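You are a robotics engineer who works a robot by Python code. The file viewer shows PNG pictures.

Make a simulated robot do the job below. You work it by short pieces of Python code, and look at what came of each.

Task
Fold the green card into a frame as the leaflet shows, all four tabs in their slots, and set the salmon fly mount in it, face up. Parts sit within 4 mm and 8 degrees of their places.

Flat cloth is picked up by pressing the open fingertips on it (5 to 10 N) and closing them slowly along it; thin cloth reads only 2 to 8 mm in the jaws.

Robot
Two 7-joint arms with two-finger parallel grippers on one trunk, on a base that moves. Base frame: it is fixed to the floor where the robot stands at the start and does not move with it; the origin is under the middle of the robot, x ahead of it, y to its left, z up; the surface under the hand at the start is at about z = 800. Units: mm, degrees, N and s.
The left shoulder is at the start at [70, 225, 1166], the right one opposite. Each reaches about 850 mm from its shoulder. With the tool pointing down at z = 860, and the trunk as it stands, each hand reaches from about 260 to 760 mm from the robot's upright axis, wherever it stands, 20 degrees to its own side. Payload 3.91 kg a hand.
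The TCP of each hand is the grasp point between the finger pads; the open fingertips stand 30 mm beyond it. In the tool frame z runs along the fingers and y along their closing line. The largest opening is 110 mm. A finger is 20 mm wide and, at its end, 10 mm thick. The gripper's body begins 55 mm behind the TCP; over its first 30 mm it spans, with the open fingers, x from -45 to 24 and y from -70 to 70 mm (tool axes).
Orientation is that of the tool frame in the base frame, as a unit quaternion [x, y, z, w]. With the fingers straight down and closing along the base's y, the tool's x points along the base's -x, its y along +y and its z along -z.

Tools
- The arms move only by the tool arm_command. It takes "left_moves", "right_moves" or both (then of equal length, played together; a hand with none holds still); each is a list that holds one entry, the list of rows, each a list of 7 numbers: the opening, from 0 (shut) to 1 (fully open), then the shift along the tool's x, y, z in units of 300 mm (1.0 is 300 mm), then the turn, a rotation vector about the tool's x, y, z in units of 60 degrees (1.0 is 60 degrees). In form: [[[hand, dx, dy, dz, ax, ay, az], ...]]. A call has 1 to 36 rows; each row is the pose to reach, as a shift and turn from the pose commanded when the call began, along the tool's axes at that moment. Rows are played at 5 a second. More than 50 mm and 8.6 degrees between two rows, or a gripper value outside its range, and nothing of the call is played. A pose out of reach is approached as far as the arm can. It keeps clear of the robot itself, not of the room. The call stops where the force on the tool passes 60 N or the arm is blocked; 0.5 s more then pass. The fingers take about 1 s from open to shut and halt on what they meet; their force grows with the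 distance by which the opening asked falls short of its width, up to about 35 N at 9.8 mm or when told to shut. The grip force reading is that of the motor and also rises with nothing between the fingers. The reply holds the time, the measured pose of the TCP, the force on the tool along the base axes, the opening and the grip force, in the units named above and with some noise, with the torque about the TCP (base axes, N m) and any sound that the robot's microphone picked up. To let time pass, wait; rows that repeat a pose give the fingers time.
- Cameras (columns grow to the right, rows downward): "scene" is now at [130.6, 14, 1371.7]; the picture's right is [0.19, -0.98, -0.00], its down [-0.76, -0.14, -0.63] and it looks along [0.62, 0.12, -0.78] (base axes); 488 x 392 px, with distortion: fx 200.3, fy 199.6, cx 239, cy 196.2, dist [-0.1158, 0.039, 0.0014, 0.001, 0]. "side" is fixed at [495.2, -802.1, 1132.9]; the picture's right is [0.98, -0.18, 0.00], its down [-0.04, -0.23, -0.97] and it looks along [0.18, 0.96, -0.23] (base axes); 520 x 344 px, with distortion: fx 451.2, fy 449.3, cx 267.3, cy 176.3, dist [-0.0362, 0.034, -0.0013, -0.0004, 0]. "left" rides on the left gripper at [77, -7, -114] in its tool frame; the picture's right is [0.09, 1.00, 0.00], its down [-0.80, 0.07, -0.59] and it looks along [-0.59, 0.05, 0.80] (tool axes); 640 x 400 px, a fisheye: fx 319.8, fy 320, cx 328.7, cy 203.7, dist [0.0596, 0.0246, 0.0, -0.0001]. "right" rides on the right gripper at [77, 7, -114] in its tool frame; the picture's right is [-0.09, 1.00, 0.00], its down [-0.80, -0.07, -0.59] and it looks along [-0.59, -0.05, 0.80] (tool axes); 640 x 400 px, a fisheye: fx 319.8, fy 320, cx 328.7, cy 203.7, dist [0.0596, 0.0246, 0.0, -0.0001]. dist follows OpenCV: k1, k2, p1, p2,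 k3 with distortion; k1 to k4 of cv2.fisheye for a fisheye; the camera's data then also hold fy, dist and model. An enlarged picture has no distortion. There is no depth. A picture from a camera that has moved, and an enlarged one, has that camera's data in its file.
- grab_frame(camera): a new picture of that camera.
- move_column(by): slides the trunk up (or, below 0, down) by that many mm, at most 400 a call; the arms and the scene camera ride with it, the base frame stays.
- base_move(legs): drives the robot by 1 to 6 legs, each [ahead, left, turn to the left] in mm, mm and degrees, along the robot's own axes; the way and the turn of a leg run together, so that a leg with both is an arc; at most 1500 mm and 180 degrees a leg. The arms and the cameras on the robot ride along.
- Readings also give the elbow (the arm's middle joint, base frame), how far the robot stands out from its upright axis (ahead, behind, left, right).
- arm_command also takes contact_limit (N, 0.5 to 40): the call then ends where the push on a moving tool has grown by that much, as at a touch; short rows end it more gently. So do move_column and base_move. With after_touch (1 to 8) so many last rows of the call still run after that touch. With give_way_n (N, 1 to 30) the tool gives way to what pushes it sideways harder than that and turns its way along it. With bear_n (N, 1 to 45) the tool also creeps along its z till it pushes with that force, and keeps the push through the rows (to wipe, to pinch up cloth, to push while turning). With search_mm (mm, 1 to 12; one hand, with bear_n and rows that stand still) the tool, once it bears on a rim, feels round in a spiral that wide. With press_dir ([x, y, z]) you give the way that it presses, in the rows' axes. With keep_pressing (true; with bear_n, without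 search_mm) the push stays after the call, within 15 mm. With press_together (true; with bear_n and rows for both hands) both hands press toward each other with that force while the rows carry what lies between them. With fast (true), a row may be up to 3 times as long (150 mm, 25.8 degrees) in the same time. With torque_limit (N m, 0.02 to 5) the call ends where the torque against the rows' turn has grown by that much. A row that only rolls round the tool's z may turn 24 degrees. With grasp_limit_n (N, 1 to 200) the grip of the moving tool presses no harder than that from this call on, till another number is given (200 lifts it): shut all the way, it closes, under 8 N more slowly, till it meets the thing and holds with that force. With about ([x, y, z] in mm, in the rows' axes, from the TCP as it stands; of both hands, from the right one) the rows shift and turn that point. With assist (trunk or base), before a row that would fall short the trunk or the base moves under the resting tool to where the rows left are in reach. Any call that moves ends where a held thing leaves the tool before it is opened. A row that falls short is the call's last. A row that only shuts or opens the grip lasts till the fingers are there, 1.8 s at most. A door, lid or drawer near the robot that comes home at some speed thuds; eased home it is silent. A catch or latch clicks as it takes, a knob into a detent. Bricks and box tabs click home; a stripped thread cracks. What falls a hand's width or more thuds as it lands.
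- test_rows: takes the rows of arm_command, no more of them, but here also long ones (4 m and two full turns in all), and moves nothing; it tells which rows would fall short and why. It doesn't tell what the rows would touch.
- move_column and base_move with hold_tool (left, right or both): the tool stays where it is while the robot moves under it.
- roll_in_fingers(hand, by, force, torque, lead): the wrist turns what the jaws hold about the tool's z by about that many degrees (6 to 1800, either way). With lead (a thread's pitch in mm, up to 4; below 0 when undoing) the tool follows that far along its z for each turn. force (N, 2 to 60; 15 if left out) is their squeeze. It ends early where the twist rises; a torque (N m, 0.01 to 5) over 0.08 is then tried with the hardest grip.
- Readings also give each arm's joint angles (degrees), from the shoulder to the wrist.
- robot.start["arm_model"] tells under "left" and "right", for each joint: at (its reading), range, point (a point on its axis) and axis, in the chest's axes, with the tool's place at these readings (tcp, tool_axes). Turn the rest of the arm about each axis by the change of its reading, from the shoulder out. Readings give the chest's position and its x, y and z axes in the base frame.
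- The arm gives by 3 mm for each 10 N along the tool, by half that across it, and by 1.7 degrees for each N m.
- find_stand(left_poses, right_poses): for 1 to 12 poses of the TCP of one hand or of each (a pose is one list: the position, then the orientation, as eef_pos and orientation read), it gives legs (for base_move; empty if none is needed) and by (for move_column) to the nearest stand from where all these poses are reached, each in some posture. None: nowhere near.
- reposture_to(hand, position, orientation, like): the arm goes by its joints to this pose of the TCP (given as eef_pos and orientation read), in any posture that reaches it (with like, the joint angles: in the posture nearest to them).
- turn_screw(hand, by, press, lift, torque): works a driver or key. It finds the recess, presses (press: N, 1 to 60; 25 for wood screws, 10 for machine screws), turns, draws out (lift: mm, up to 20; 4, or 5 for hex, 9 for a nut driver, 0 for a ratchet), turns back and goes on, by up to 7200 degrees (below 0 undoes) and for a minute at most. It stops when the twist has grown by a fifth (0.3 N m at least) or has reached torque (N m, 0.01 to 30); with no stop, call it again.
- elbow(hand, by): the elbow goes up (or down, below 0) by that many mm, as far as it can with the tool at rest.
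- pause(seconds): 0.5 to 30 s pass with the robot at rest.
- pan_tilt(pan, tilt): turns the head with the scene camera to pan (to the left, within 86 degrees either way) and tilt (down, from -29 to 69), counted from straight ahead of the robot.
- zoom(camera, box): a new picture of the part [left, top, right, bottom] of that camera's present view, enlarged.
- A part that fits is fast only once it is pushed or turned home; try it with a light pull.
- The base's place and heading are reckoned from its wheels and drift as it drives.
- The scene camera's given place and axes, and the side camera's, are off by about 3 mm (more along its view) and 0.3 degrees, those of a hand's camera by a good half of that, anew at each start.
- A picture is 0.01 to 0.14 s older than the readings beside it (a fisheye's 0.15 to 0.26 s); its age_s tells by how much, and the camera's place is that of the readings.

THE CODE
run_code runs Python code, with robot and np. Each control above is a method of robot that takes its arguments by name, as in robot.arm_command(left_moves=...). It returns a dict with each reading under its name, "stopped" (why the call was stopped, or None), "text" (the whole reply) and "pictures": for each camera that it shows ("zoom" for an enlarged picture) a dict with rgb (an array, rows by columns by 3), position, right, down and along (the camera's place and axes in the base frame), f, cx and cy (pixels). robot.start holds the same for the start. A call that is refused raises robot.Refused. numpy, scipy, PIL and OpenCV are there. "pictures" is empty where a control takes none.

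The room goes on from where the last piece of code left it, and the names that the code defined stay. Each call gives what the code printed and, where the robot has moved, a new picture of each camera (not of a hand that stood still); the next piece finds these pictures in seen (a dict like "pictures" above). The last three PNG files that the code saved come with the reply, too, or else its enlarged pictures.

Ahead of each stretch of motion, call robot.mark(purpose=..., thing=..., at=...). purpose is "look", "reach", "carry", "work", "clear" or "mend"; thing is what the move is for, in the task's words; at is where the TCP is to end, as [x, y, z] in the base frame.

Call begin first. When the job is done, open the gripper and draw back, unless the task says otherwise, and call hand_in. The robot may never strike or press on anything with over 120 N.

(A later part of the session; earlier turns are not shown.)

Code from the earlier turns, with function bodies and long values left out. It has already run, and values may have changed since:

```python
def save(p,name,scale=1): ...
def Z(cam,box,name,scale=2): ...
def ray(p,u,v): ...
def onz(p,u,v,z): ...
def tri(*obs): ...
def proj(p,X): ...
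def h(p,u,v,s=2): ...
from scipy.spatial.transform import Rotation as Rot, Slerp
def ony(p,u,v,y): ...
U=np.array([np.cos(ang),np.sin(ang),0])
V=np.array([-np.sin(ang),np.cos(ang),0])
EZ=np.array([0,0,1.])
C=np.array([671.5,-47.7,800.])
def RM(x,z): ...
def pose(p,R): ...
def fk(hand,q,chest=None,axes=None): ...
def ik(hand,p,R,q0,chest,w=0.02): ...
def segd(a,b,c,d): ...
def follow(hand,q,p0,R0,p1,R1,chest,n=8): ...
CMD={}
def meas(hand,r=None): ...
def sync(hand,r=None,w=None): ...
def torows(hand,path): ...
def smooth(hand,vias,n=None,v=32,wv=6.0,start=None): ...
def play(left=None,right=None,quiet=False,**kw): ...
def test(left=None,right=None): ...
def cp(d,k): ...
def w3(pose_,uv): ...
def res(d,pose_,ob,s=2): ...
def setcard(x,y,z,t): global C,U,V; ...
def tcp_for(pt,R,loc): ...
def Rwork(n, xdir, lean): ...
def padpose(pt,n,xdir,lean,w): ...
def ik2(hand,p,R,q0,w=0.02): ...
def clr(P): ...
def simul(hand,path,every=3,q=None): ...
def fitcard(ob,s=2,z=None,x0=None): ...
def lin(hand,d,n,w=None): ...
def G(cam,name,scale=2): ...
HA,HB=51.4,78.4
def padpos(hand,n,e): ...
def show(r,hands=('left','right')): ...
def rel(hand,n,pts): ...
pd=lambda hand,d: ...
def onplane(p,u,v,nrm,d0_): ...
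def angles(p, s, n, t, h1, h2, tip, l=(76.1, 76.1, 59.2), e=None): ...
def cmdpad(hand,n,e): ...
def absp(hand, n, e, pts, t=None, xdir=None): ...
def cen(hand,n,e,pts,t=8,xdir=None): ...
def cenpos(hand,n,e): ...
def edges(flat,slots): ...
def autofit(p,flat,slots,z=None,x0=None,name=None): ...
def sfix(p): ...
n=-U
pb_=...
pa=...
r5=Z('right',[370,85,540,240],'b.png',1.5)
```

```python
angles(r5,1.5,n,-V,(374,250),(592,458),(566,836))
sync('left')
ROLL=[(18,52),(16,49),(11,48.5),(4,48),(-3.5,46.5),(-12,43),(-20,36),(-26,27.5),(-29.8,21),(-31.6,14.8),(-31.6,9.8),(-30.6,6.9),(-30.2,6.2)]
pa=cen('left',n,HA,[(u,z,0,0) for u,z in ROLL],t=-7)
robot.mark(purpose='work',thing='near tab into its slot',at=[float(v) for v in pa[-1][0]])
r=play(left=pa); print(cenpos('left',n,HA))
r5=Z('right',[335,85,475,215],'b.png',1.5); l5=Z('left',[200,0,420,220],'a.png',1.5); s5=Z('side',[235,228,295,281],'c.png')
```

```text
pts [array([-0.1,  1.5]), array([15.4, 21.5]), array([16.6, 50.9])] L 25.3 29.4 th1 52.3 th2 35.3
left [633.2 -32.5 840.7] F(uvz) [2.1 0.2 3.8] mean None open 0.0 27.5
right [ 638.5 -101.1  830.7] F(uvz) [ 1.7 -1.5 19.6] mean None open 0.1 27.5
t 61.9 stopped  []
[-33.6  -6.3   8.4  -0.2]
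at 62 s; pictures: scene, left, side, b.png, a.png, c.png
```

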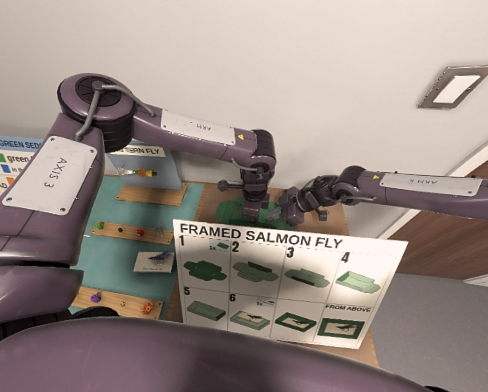

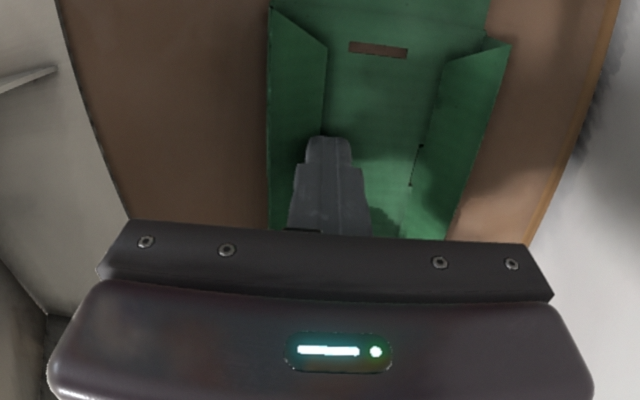

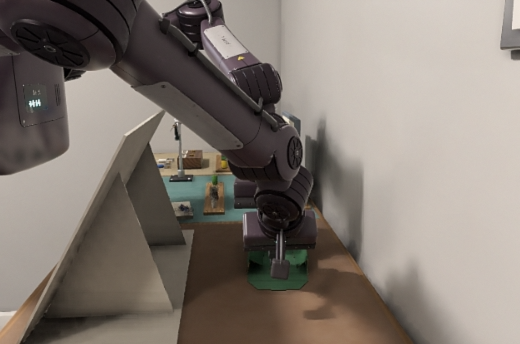

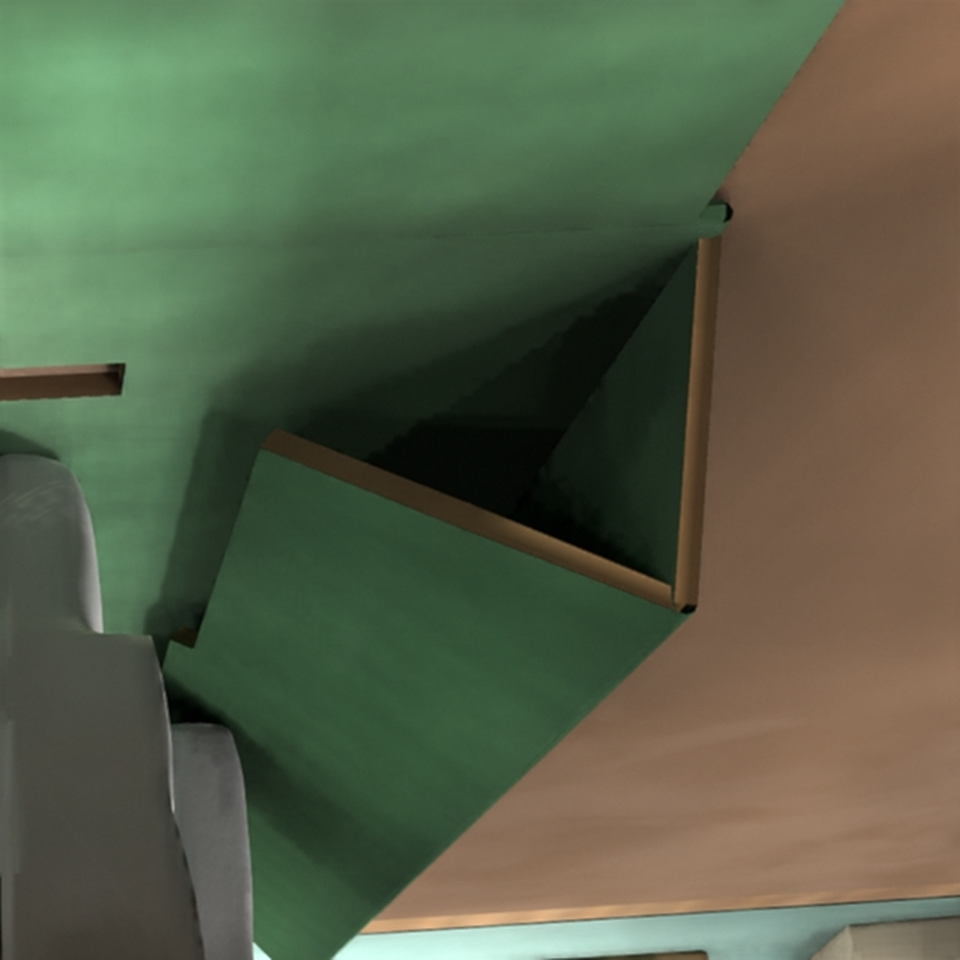

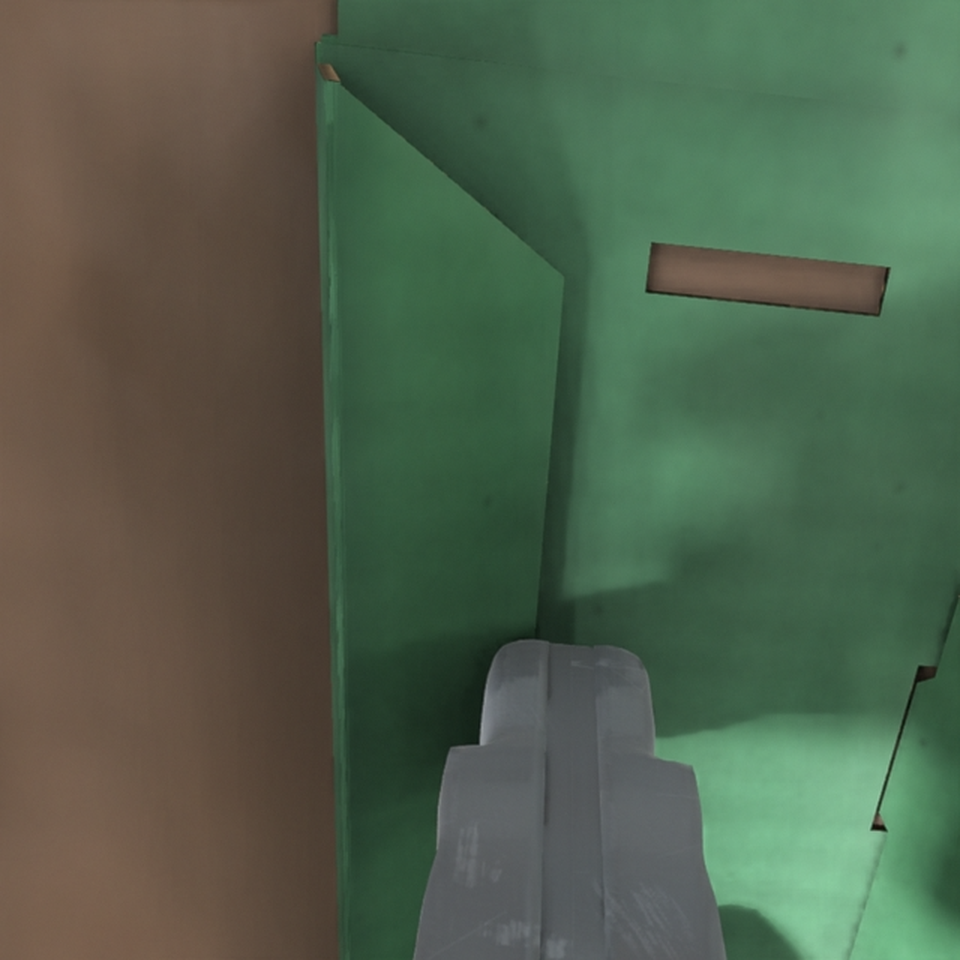

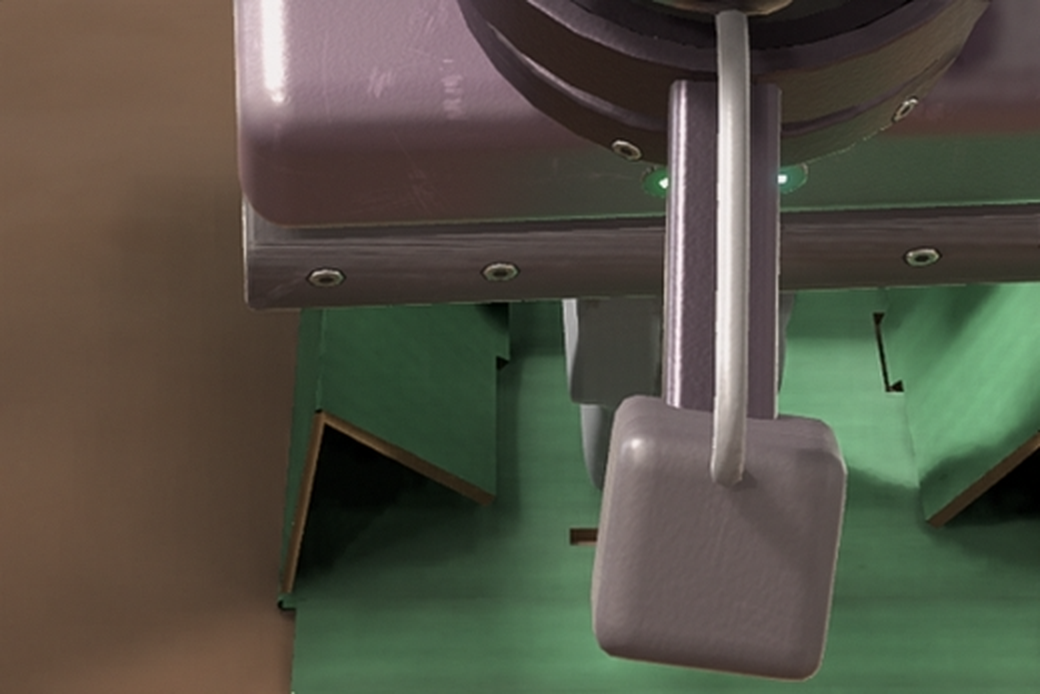

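```python
angles(r5,1.5,n,-V,(711,235),(686,603),(270,439))
angles(sfix(s5),2,n,-V,(289,594),(322,417),(492,500))
pa=rel('left',n,[(2.2,-0.9),(4.6,-1.6),(7,-2.3),(8.6,-3),(9,-3.3)])
r=play(left=pa,contact_limit=10); print(cenpos('left',n,HA))
r5=Z('right',[335,85,475,215],'b.png',1.5); s5=Z('side',[235,228,295,281],'c.png')
```

```text
pts [array([-0.6,  1.5]), array([-5.4, 26.2]), array([-27.1,   6.5])] L 25.2 29.3 th1 100.9 th2 121.3
pts [array([-0.4, -0.7]), array([-4.8, 23.7]), array([-26.6,   4.3])] L 24.8 29.1 th1 100.3 th2 121.3
left [625.6 -31.5 837.4] F(uvz) [2.4 0.1 5.5] mean None open 0.0 27.8
right [ 638.5 -101.1  830.7] F(uvz) [ 1.  -1.8 20.5] mean None open 0.1 26.7
t 63.3 stopped  ['heard: click']
[-26.   -6.    5.1  -0.3]
at 63 s; pictures: scene, left, side, b.png, c.png
```

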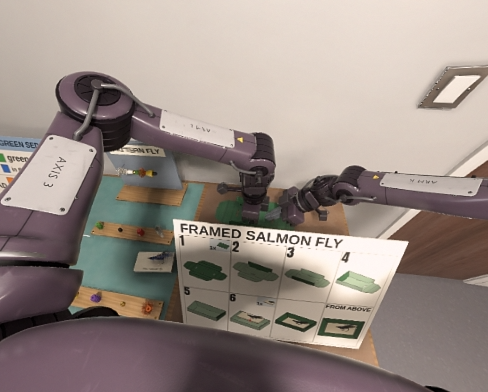

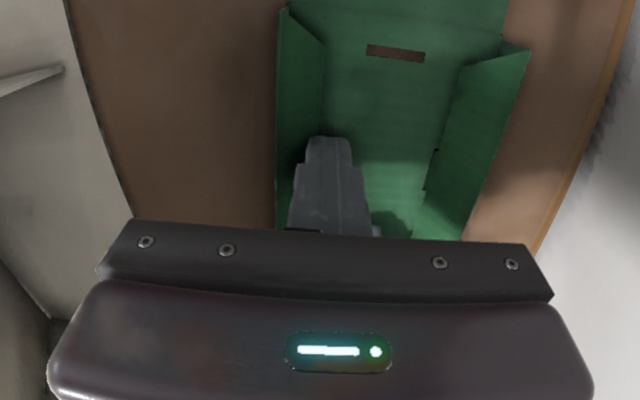

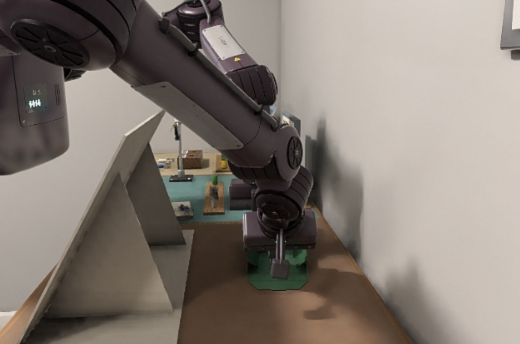

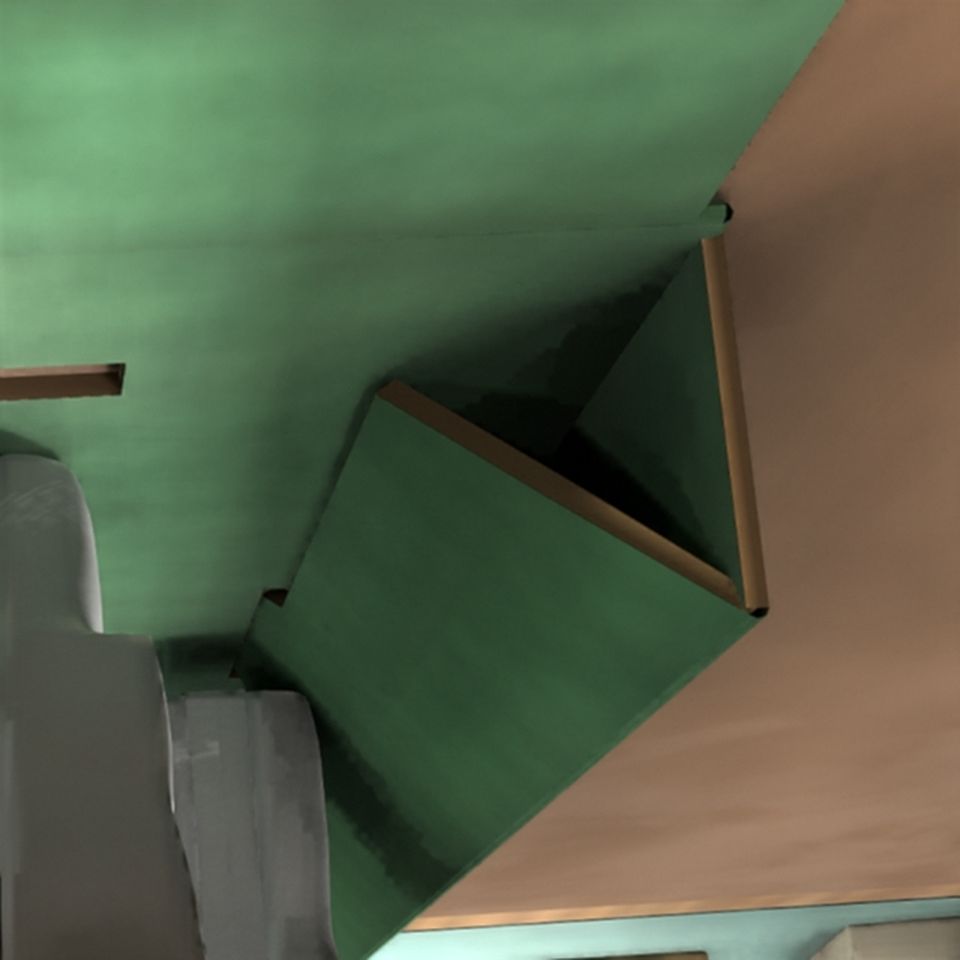

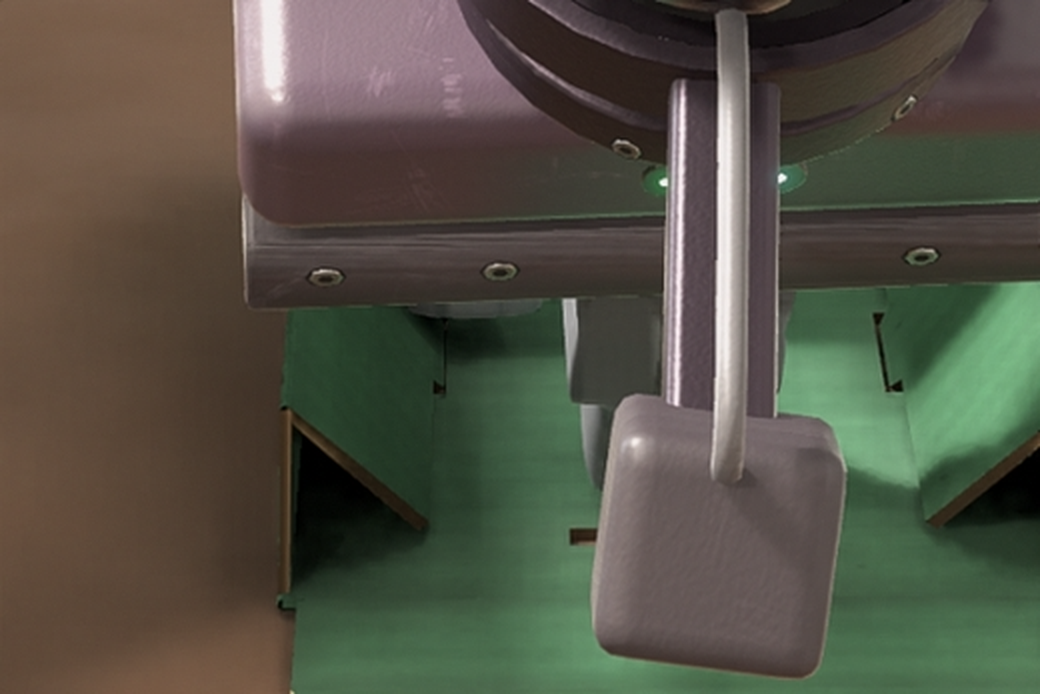

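```python
angles(sfix(s5),2,n,-V,(286,592),(288,413),(423,526))
sync('left'); n=V
for xd in (-U,U):
    tg=padpose(C+(HB+61)*V+3*EZ,V,xd,-2.6,63); tg[2]=64
    p,R,w=CMD['left']
    pa=smooth('left',[(p+U*8+V*12+EZ*16,R,0),(C+V*65+EZ*72,Slerp([0,1],Rot.from_matrix([R,tg[1]]))(.55).as_matrix(),10),(tg[0]+EZ*14,tg[1],64),tg],wv=6.5)
    q=simul('left',pa,100)
    simul('left',cen('left',V,HB,[(10,35,-2,48),(-5,38,10,4.5),(5,33,22,4.5),(15,22,30,4.5),(15,20,38,4.5)],t=0,xdir=xd),1,q)
```

```text
pts [array([ 0. , -0.5]), array([-0.5, 24.2]), array([-17.5,   0.7])] L 24.7 29.0 th1 91.2 th2 143.0
left 15 [668.  66. 837.] err 0.0 [  98.   31. -114.   91.  -68.    8.  148.] j5 [ 660.   74. 1101.] clr 168 cam 162
left 0 [664.  47. 867.] err 0.0 [ 101.   29. -112.   92.  -71.   10.  151.] j5 [ 653.   51. 1131.] clr 173 cam 143
left 1 [661.  26. 870.] err 0.0 [ 102.   16. -114.   85.  -79.   10.  156.] j5 [ 641.  -23. 1129.] clr 167 cam 139
left 2 [662.  30. 863.] err 0.0 [ 103.    5. -121.   79.  -84.   12.  158.] j5 [ 631.  -71. 1105.] clr 154 cam 145
left 3 [663.  36. 850.] err 0.0 [ 104.   -4. -130.   74.  -84.   15.  159.] j5 [ 622.  -97. 1074.] clr 144 cam 157
left 4 [662.  32. 846.] err 0.0 [ 103.  -15. -140.   68.  -84.   23.  160.] j5 [ 608. -128. 1044.] clr 126 cam 166
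left 15 [668.  66. 837.] err 0.0 [ 117.   19. -144.   96.  -41.   22.  -16.] j5 [ 641.   74. 1096.] clr 166 cam 307
left 0 [664.  47. 867.] err 0.0 [ 121.   17. -142.   97.  -43.   25.  -14.] j5 [ 634.   53. 1125.] clr 175 cam 296
left 1 [661.  26. 870.] err 0.0 [ 120.    4. -141.   91.  -52.   28.  -10.] j5 [ 619.  -18. 1121.] clr 169 cam 292
left 2 [662.  30. 863.] err 0.0 [ 118.   -7. -144.   85.  -59.   31.   -9.] j5 [ 608.  -64. 1097.] clr 152 cam 294
left 3 [663.  36. 850.] err 0.0 [ 114.  -14. -147.   80.  -65.   31.  -11.] j5 [ 603.  -89. 1067.] clr 136 cam 300
left 4 [662.  32. 846.] err 0.0 [ 107.  -19. -147.   71.  -77.   30.  -16.] j5 [ 599. -125. 1040.] clr 120 cam 303
at 63 s; pictures: none, as the robot has not moved
```

```python
xd=-U
tg=padpose(C+(HB+61.5)*V+3.5*EZ,V,xd,-2.6,64)
p,R,w=CMD['left']
pa=smooth('left',[(p+U*8+V*12+EZ*16,R,0),(C+V*65+EZ*72,Slerp([0,1],Rot.from_matrix([R,tg[1]]))(.55).as_matrix(),10),(tg[0]+EZ*12,tg[1],64),tg],wv=6.5)
pa[-1]=[tg[0]+EZ*.6,tg[1],64]; pa.append(tg)
test(left=pa+cen('left',V,HB,[(10,35,-2,48),(-5,38,10,4.5),(5,33,22,4.5),(17,19,30,4.5)],t=0,xdir=xd))
robot.mark(purpose='reach',thing='left flap of the green card',at=[float(v) for v in tg[0]])
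r=play(left=pa); print(padpos('left',n,HB), r['left_joint angles'])
l6=G('left','a.png'); xl=autofit(l6,'L','L'); r6=robot.grab_frame(camera='right')['pictures']['right']; autofit(r6,'R','R')
c5=Z('scene',[200,175,290,235],'b.png')
```

```text
every row is in reach
left [663.3  67.1 835.5] F(uvz) [0.3 0.5 0.2] mean None open 63.6 0.0
right [ 638.5 -101.   830.7] F(uvz) [ 1.  -2.4 19.3] mean None open 0.1 27.5
t 67.2 stopped  []
[61.5  4.7  1.9] [97.8, 31.9, -113.4, 91.9, -68.4, 7.2, 148.9]
autofit [648.47, -42.06, 800.19, -9.76] n 53 med 0.22
autofit [650.56, -40.92, 803.48, -9.9] n 61 med 0.22
at 67 s; pictures: scene, left, side, a.png, b.png
```

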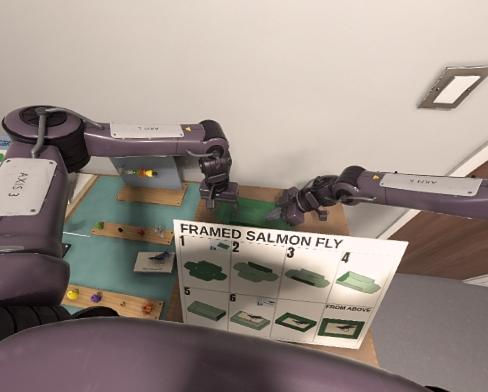

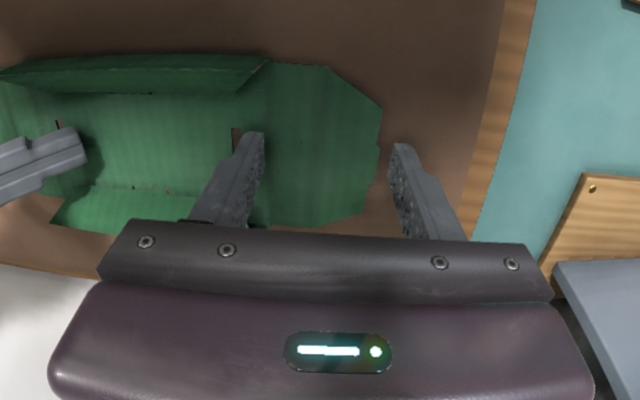

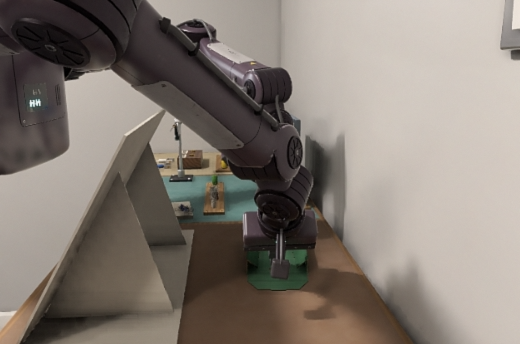

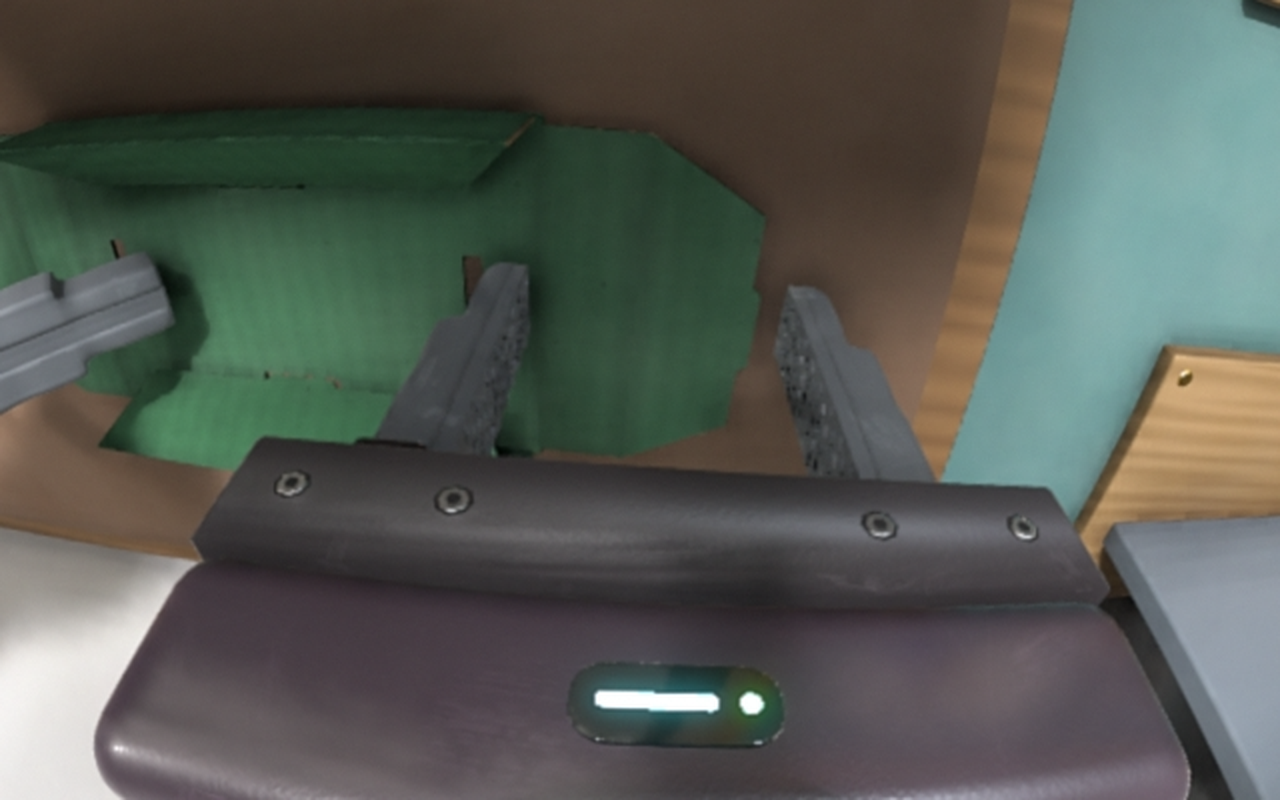

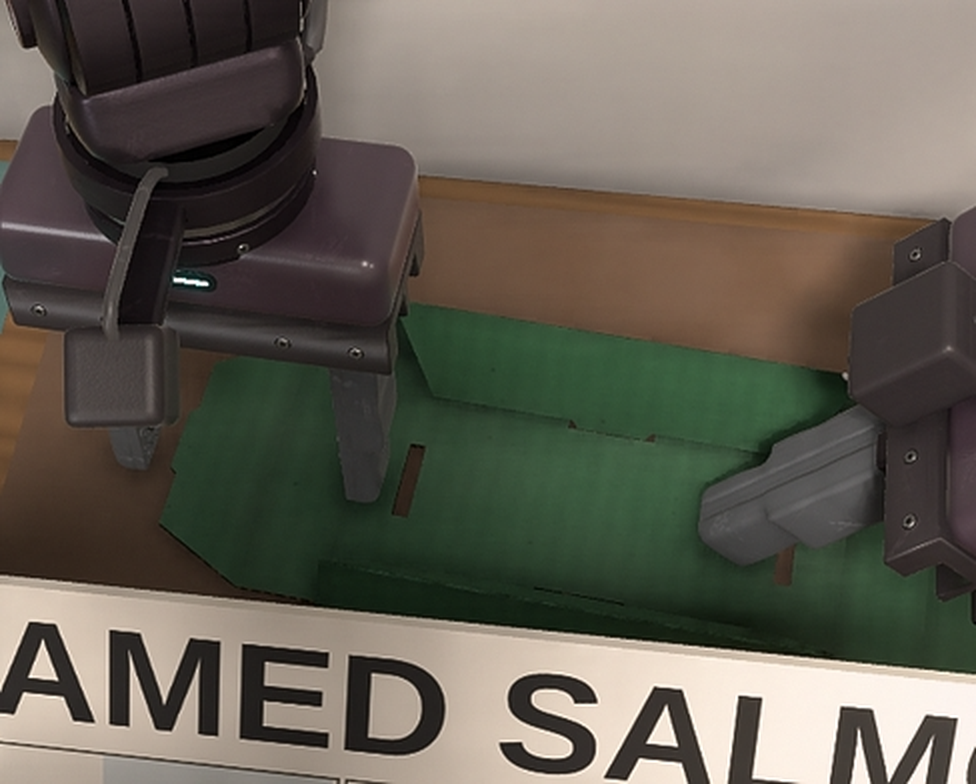

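```python
setcard(649.8,-41.8,802,-9.8); n=V; sync('left')
r=play(left=lin('left',-EZ*9+U*3-V*2,6),contact_limit=2); print(padpos('left',n,HB),cenpos('left',n,HB))
robot.mark(purpose='work',thing='left flap of the green card',at=[float(v) for v in CMD['left'][0]-n*4+EZ*5])
r=play(left=rel('left',n,[(-0.5,-0.3),(-1,-0.6),(-1,-0.8),(-1,-0.8)]),bear_n=5,press_dir=pd('left',-n)); print(padpos('left',n,HB))
l5=Z('left',[360,125,430,205],'a.png',1.5); c5=Z('scene',[203,195,243,225],'b.png')
```

```text
left [665.1  66.3 832.6] F(uvz) [0.7 1.4 1.1] mean None open 63.7 0.2
right [ 638.5 -101.   830.7] F(uvz) [ 1.2 -2.1 20.7] mean None open 0.1 27.6
t 68.7 stopped stopped in row 5 (left hand): the force on the tool changed by as much as was asked; the c []
[61.3  3.7 -0.7] [29.5  3.3  0.6 -2.3]
left [663.9  61.8 831.5] F(uvz) [0.8 2.9 2.9] mean None open 63.9 1.6
right [ 638.5 -101.   830.7] F(uvz) [ 1.2 -2.6 20. ] mean None open 0.1 27.2
t 69.6 stopped  []
[56.9  4.  -1.7]
at 70 s; pictures: scene, left, side, a.png, b.png
```

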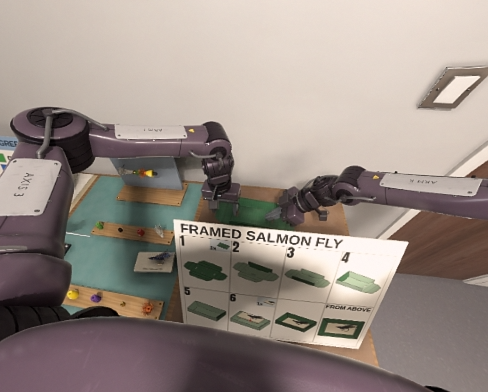

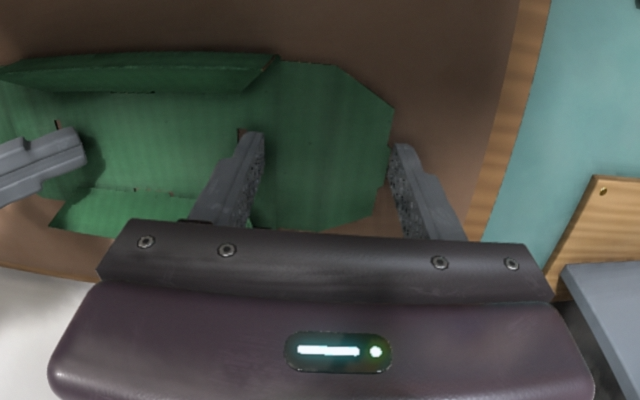

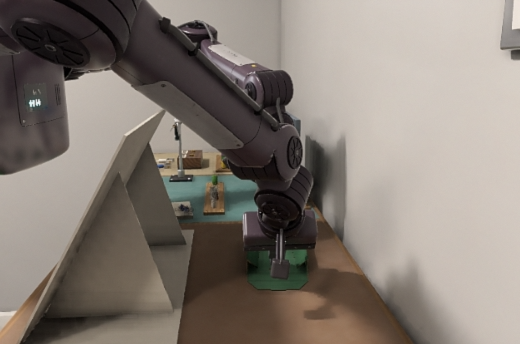

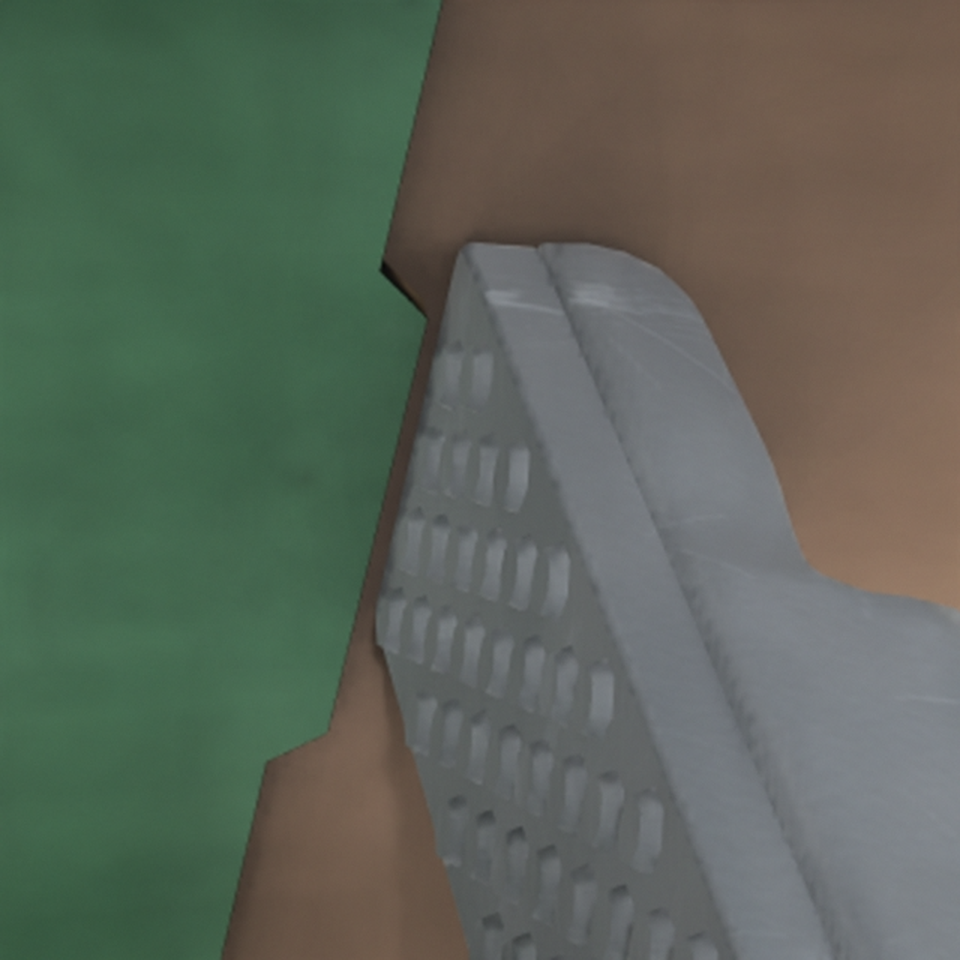

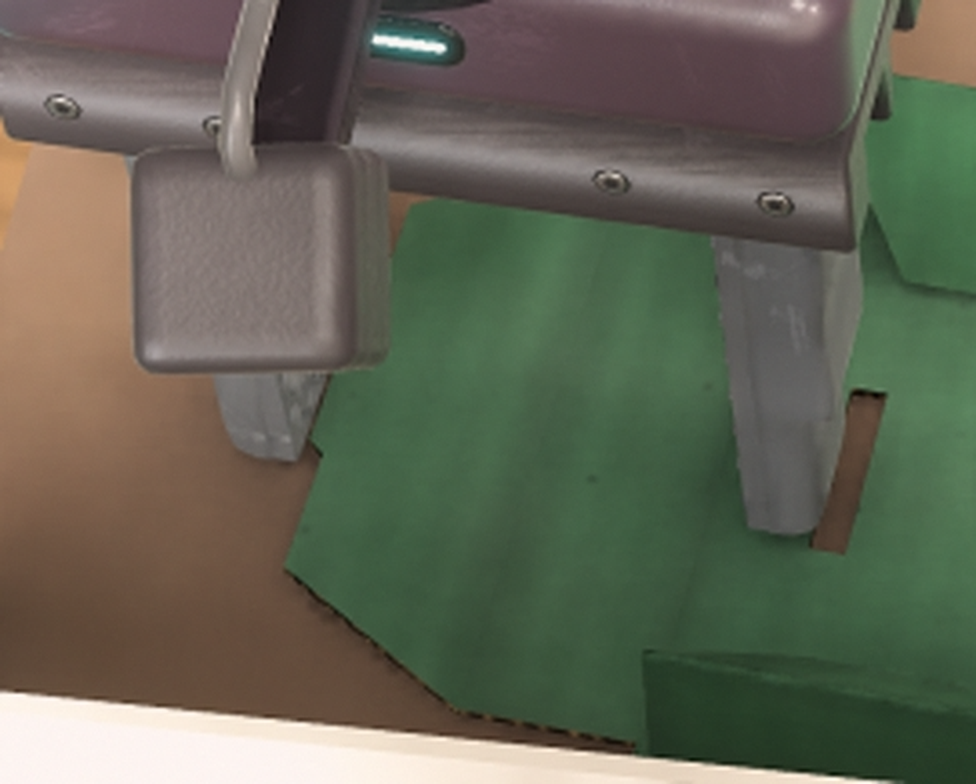

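```python
r=play(left=rel('left',n,[(0,-0.3),(0,-0.3),(0,0)]),bear_n=6.5,press_dir=pd('left',-n)); print(padpos('left',n,HB))
l5=Z('left',[360,125,430,205],'a.png',1.5)
r=play(left=rel('left',n,[(0,0.8),(0,2.0),(0,3.2),(0,3.6)]),bear_n=5.5,press_dir=pd('left',-n)); print(padpos('left',n,HB))
l5=Z('left',[360,125,430,205],'c.png',1.5); c5=Z('scene',[203,195,243,225],'b.png')
```

```text
left [664.1  61.2 830.9] F(uvz) [0.1 5.4 3.3] mean None open 64.6 2.5
right [ 638.5 -100.9  830.8] F(uvz) [ 0.2 -2.  20.6] mean None open 0.1 27.7
t 70.4 stopped  []
[56.8  4.  -2.1]
left [664.3  61.7 832.6] F(uvz) [0.3 6.3 0. ] mean None open 64.7 3.3
right [ 638.5 -100.9  830.8] F(uvz) [ 1.4 -3.1 19.5] mean None open 0.1 27.4
t 71.4 stopped  []
[57.4  3.8 -0.5]
at 71 s; pictures: scene, side, a.png, c.png, b.png
```

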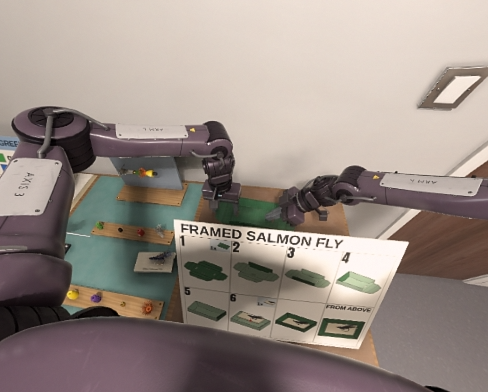

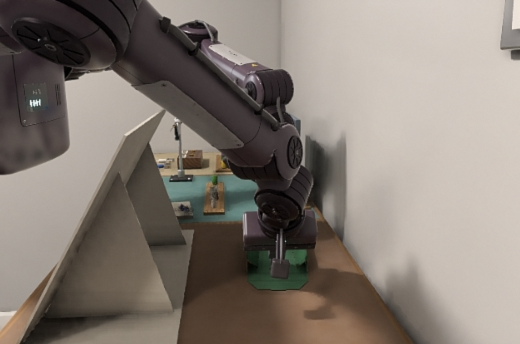

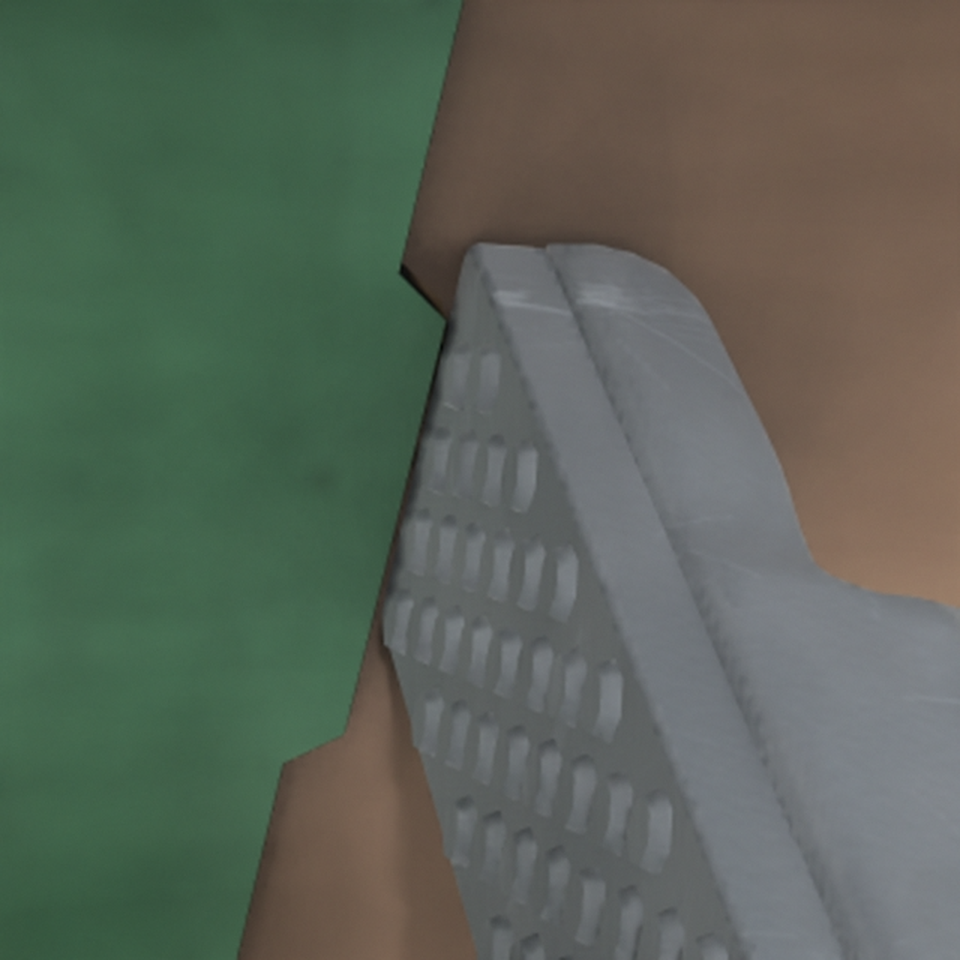

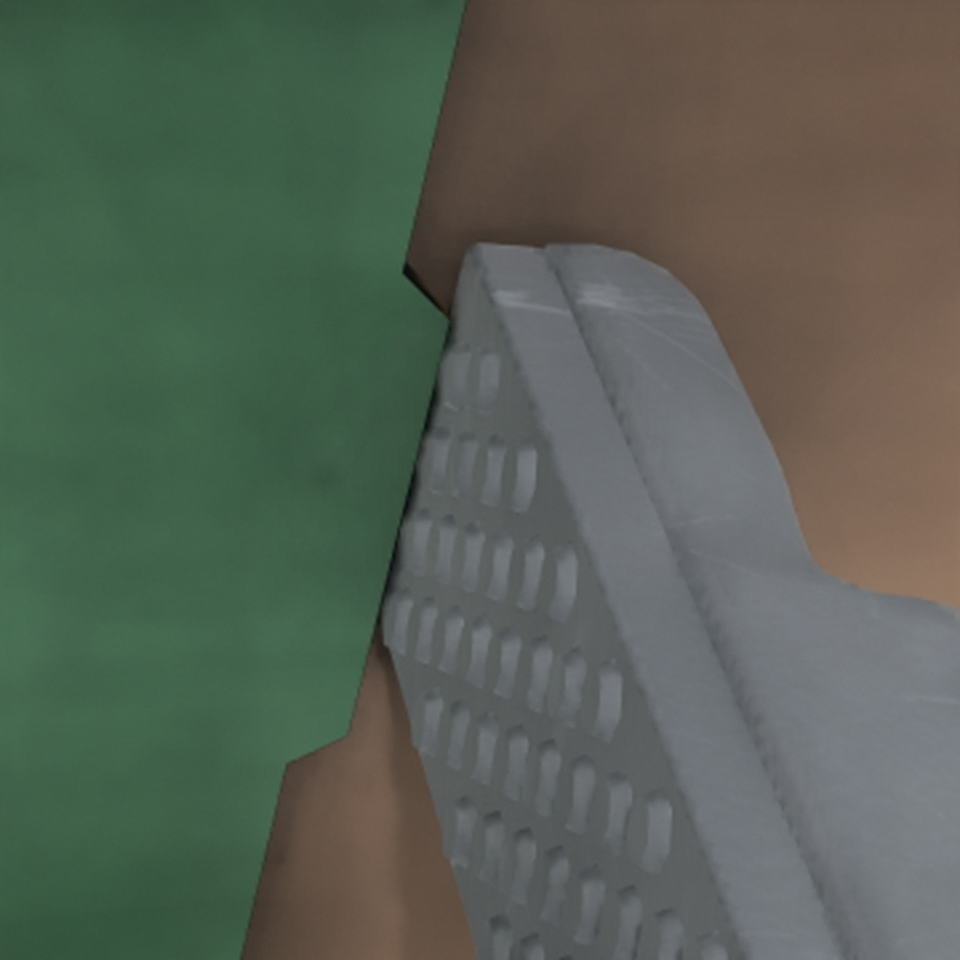

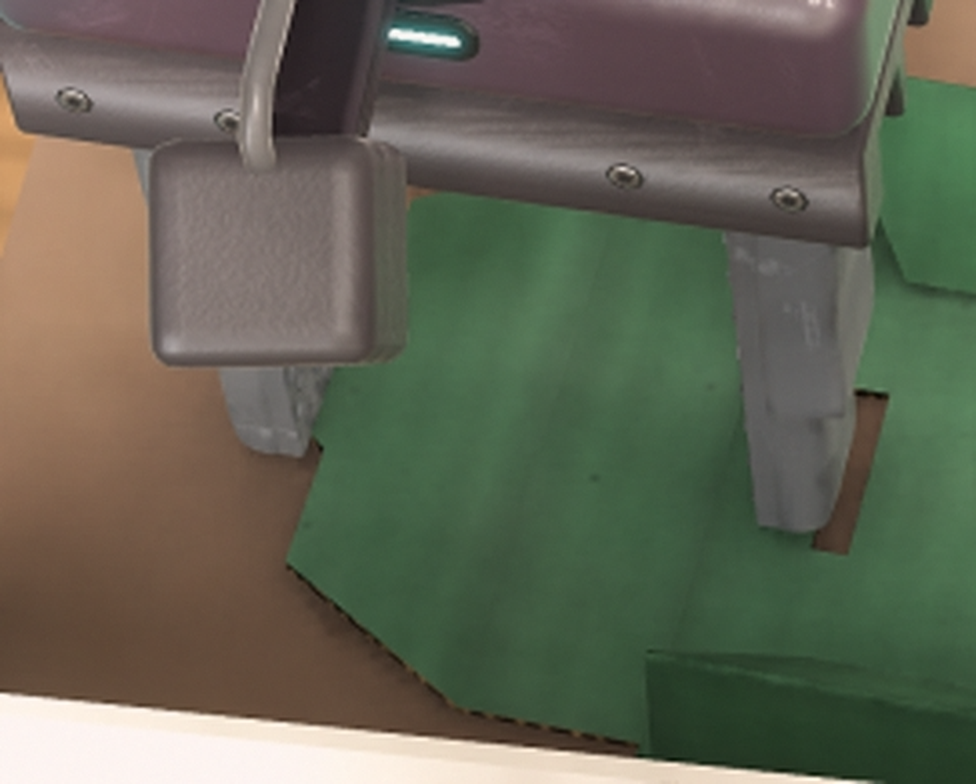

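```python
r=play(left=rel('left',n,[(0,1.2),(0,2.6),(0,3.6),(0,4)]),bear_n=5.5,press_dir=pd('left',-n)); print(padpos('left',n,HB))
l5=Z('left',[360,125,430,205],'c.png',1.5); c5=Z('scene',[203,195,243,225],'b.png')
```

```text
left [665.4  59.4 838.5] F(uvz) [ 0.6  5.6 -0.4] mean None open 64.6 3.0
right [ 638.5 -100.9  830.8] F(uvz) [ 1.8 -2.6 20.2] mean None open 0.1 27.5
t 72.5 stopped  []
[55.2  2.4  5.4]
at 72 s; pictures: scene, left, side, c.png, b.png
```

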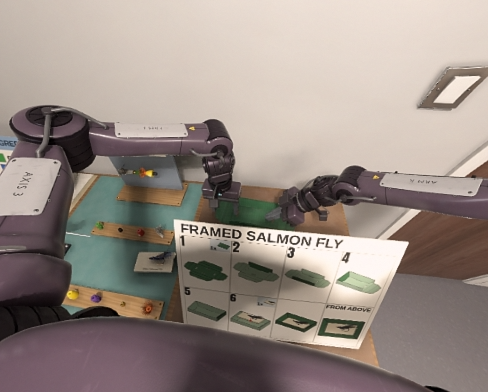

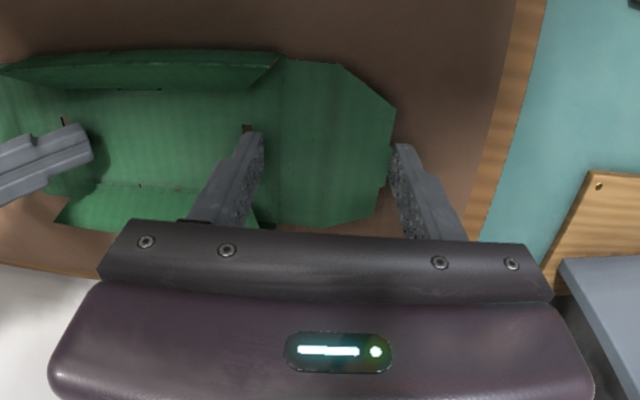

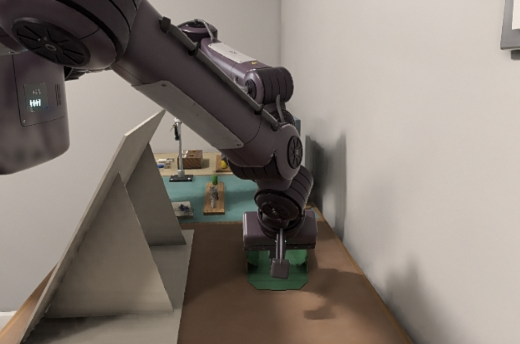

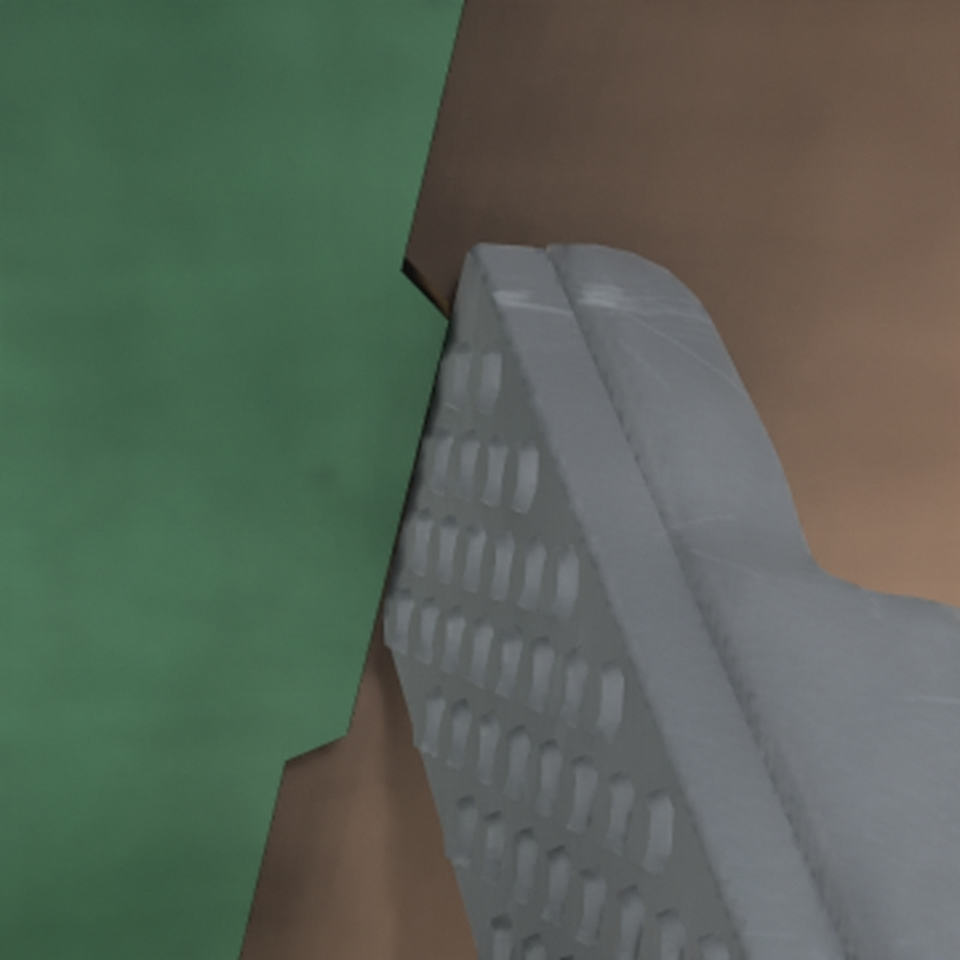

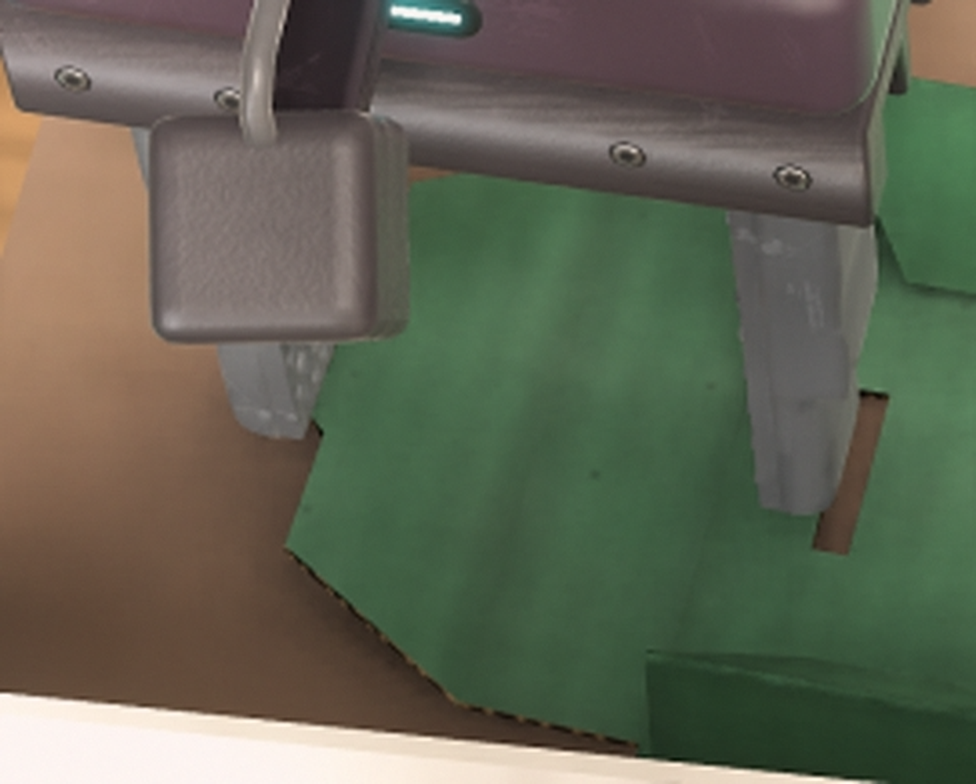

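```python
pa=rel('left',n,[(-0.5,3),(-1.6,7.5),(-3.5,12.5),(-6.2,17.3),(-10,21.5),(-15.5,25)])
robot.mark(purpose='work',thing='left flap of the green card',at=[float(v) for v in pa[-1][0]])
r=play(left=pa); print(padpos('left',n,HB),cenpos('left',n,HB),cmdpad('left',n,HB))
l5=Z('left',[230,20,450,240],'c.png',1.5); c5=Z('scene',[200,180,260,228],'b.png')
```

```text
left [661.4  43.2 864.9] F(uvz) [ 0.5 -0.2  0.8] mean None open 63.6 0.1
right [ 638.4 -101.   830.7] F(uvz) [ 0.2 -1.9 20.3] mean None open 0.1 27.4
t 74.1 stopped  []
[37.8  3.4 31.6] [ 6.1  3.  32.9 -2.4] [39.4  2.4 30.4]
at 74 s; pictures: scene, left, side, c.png, b.png
```

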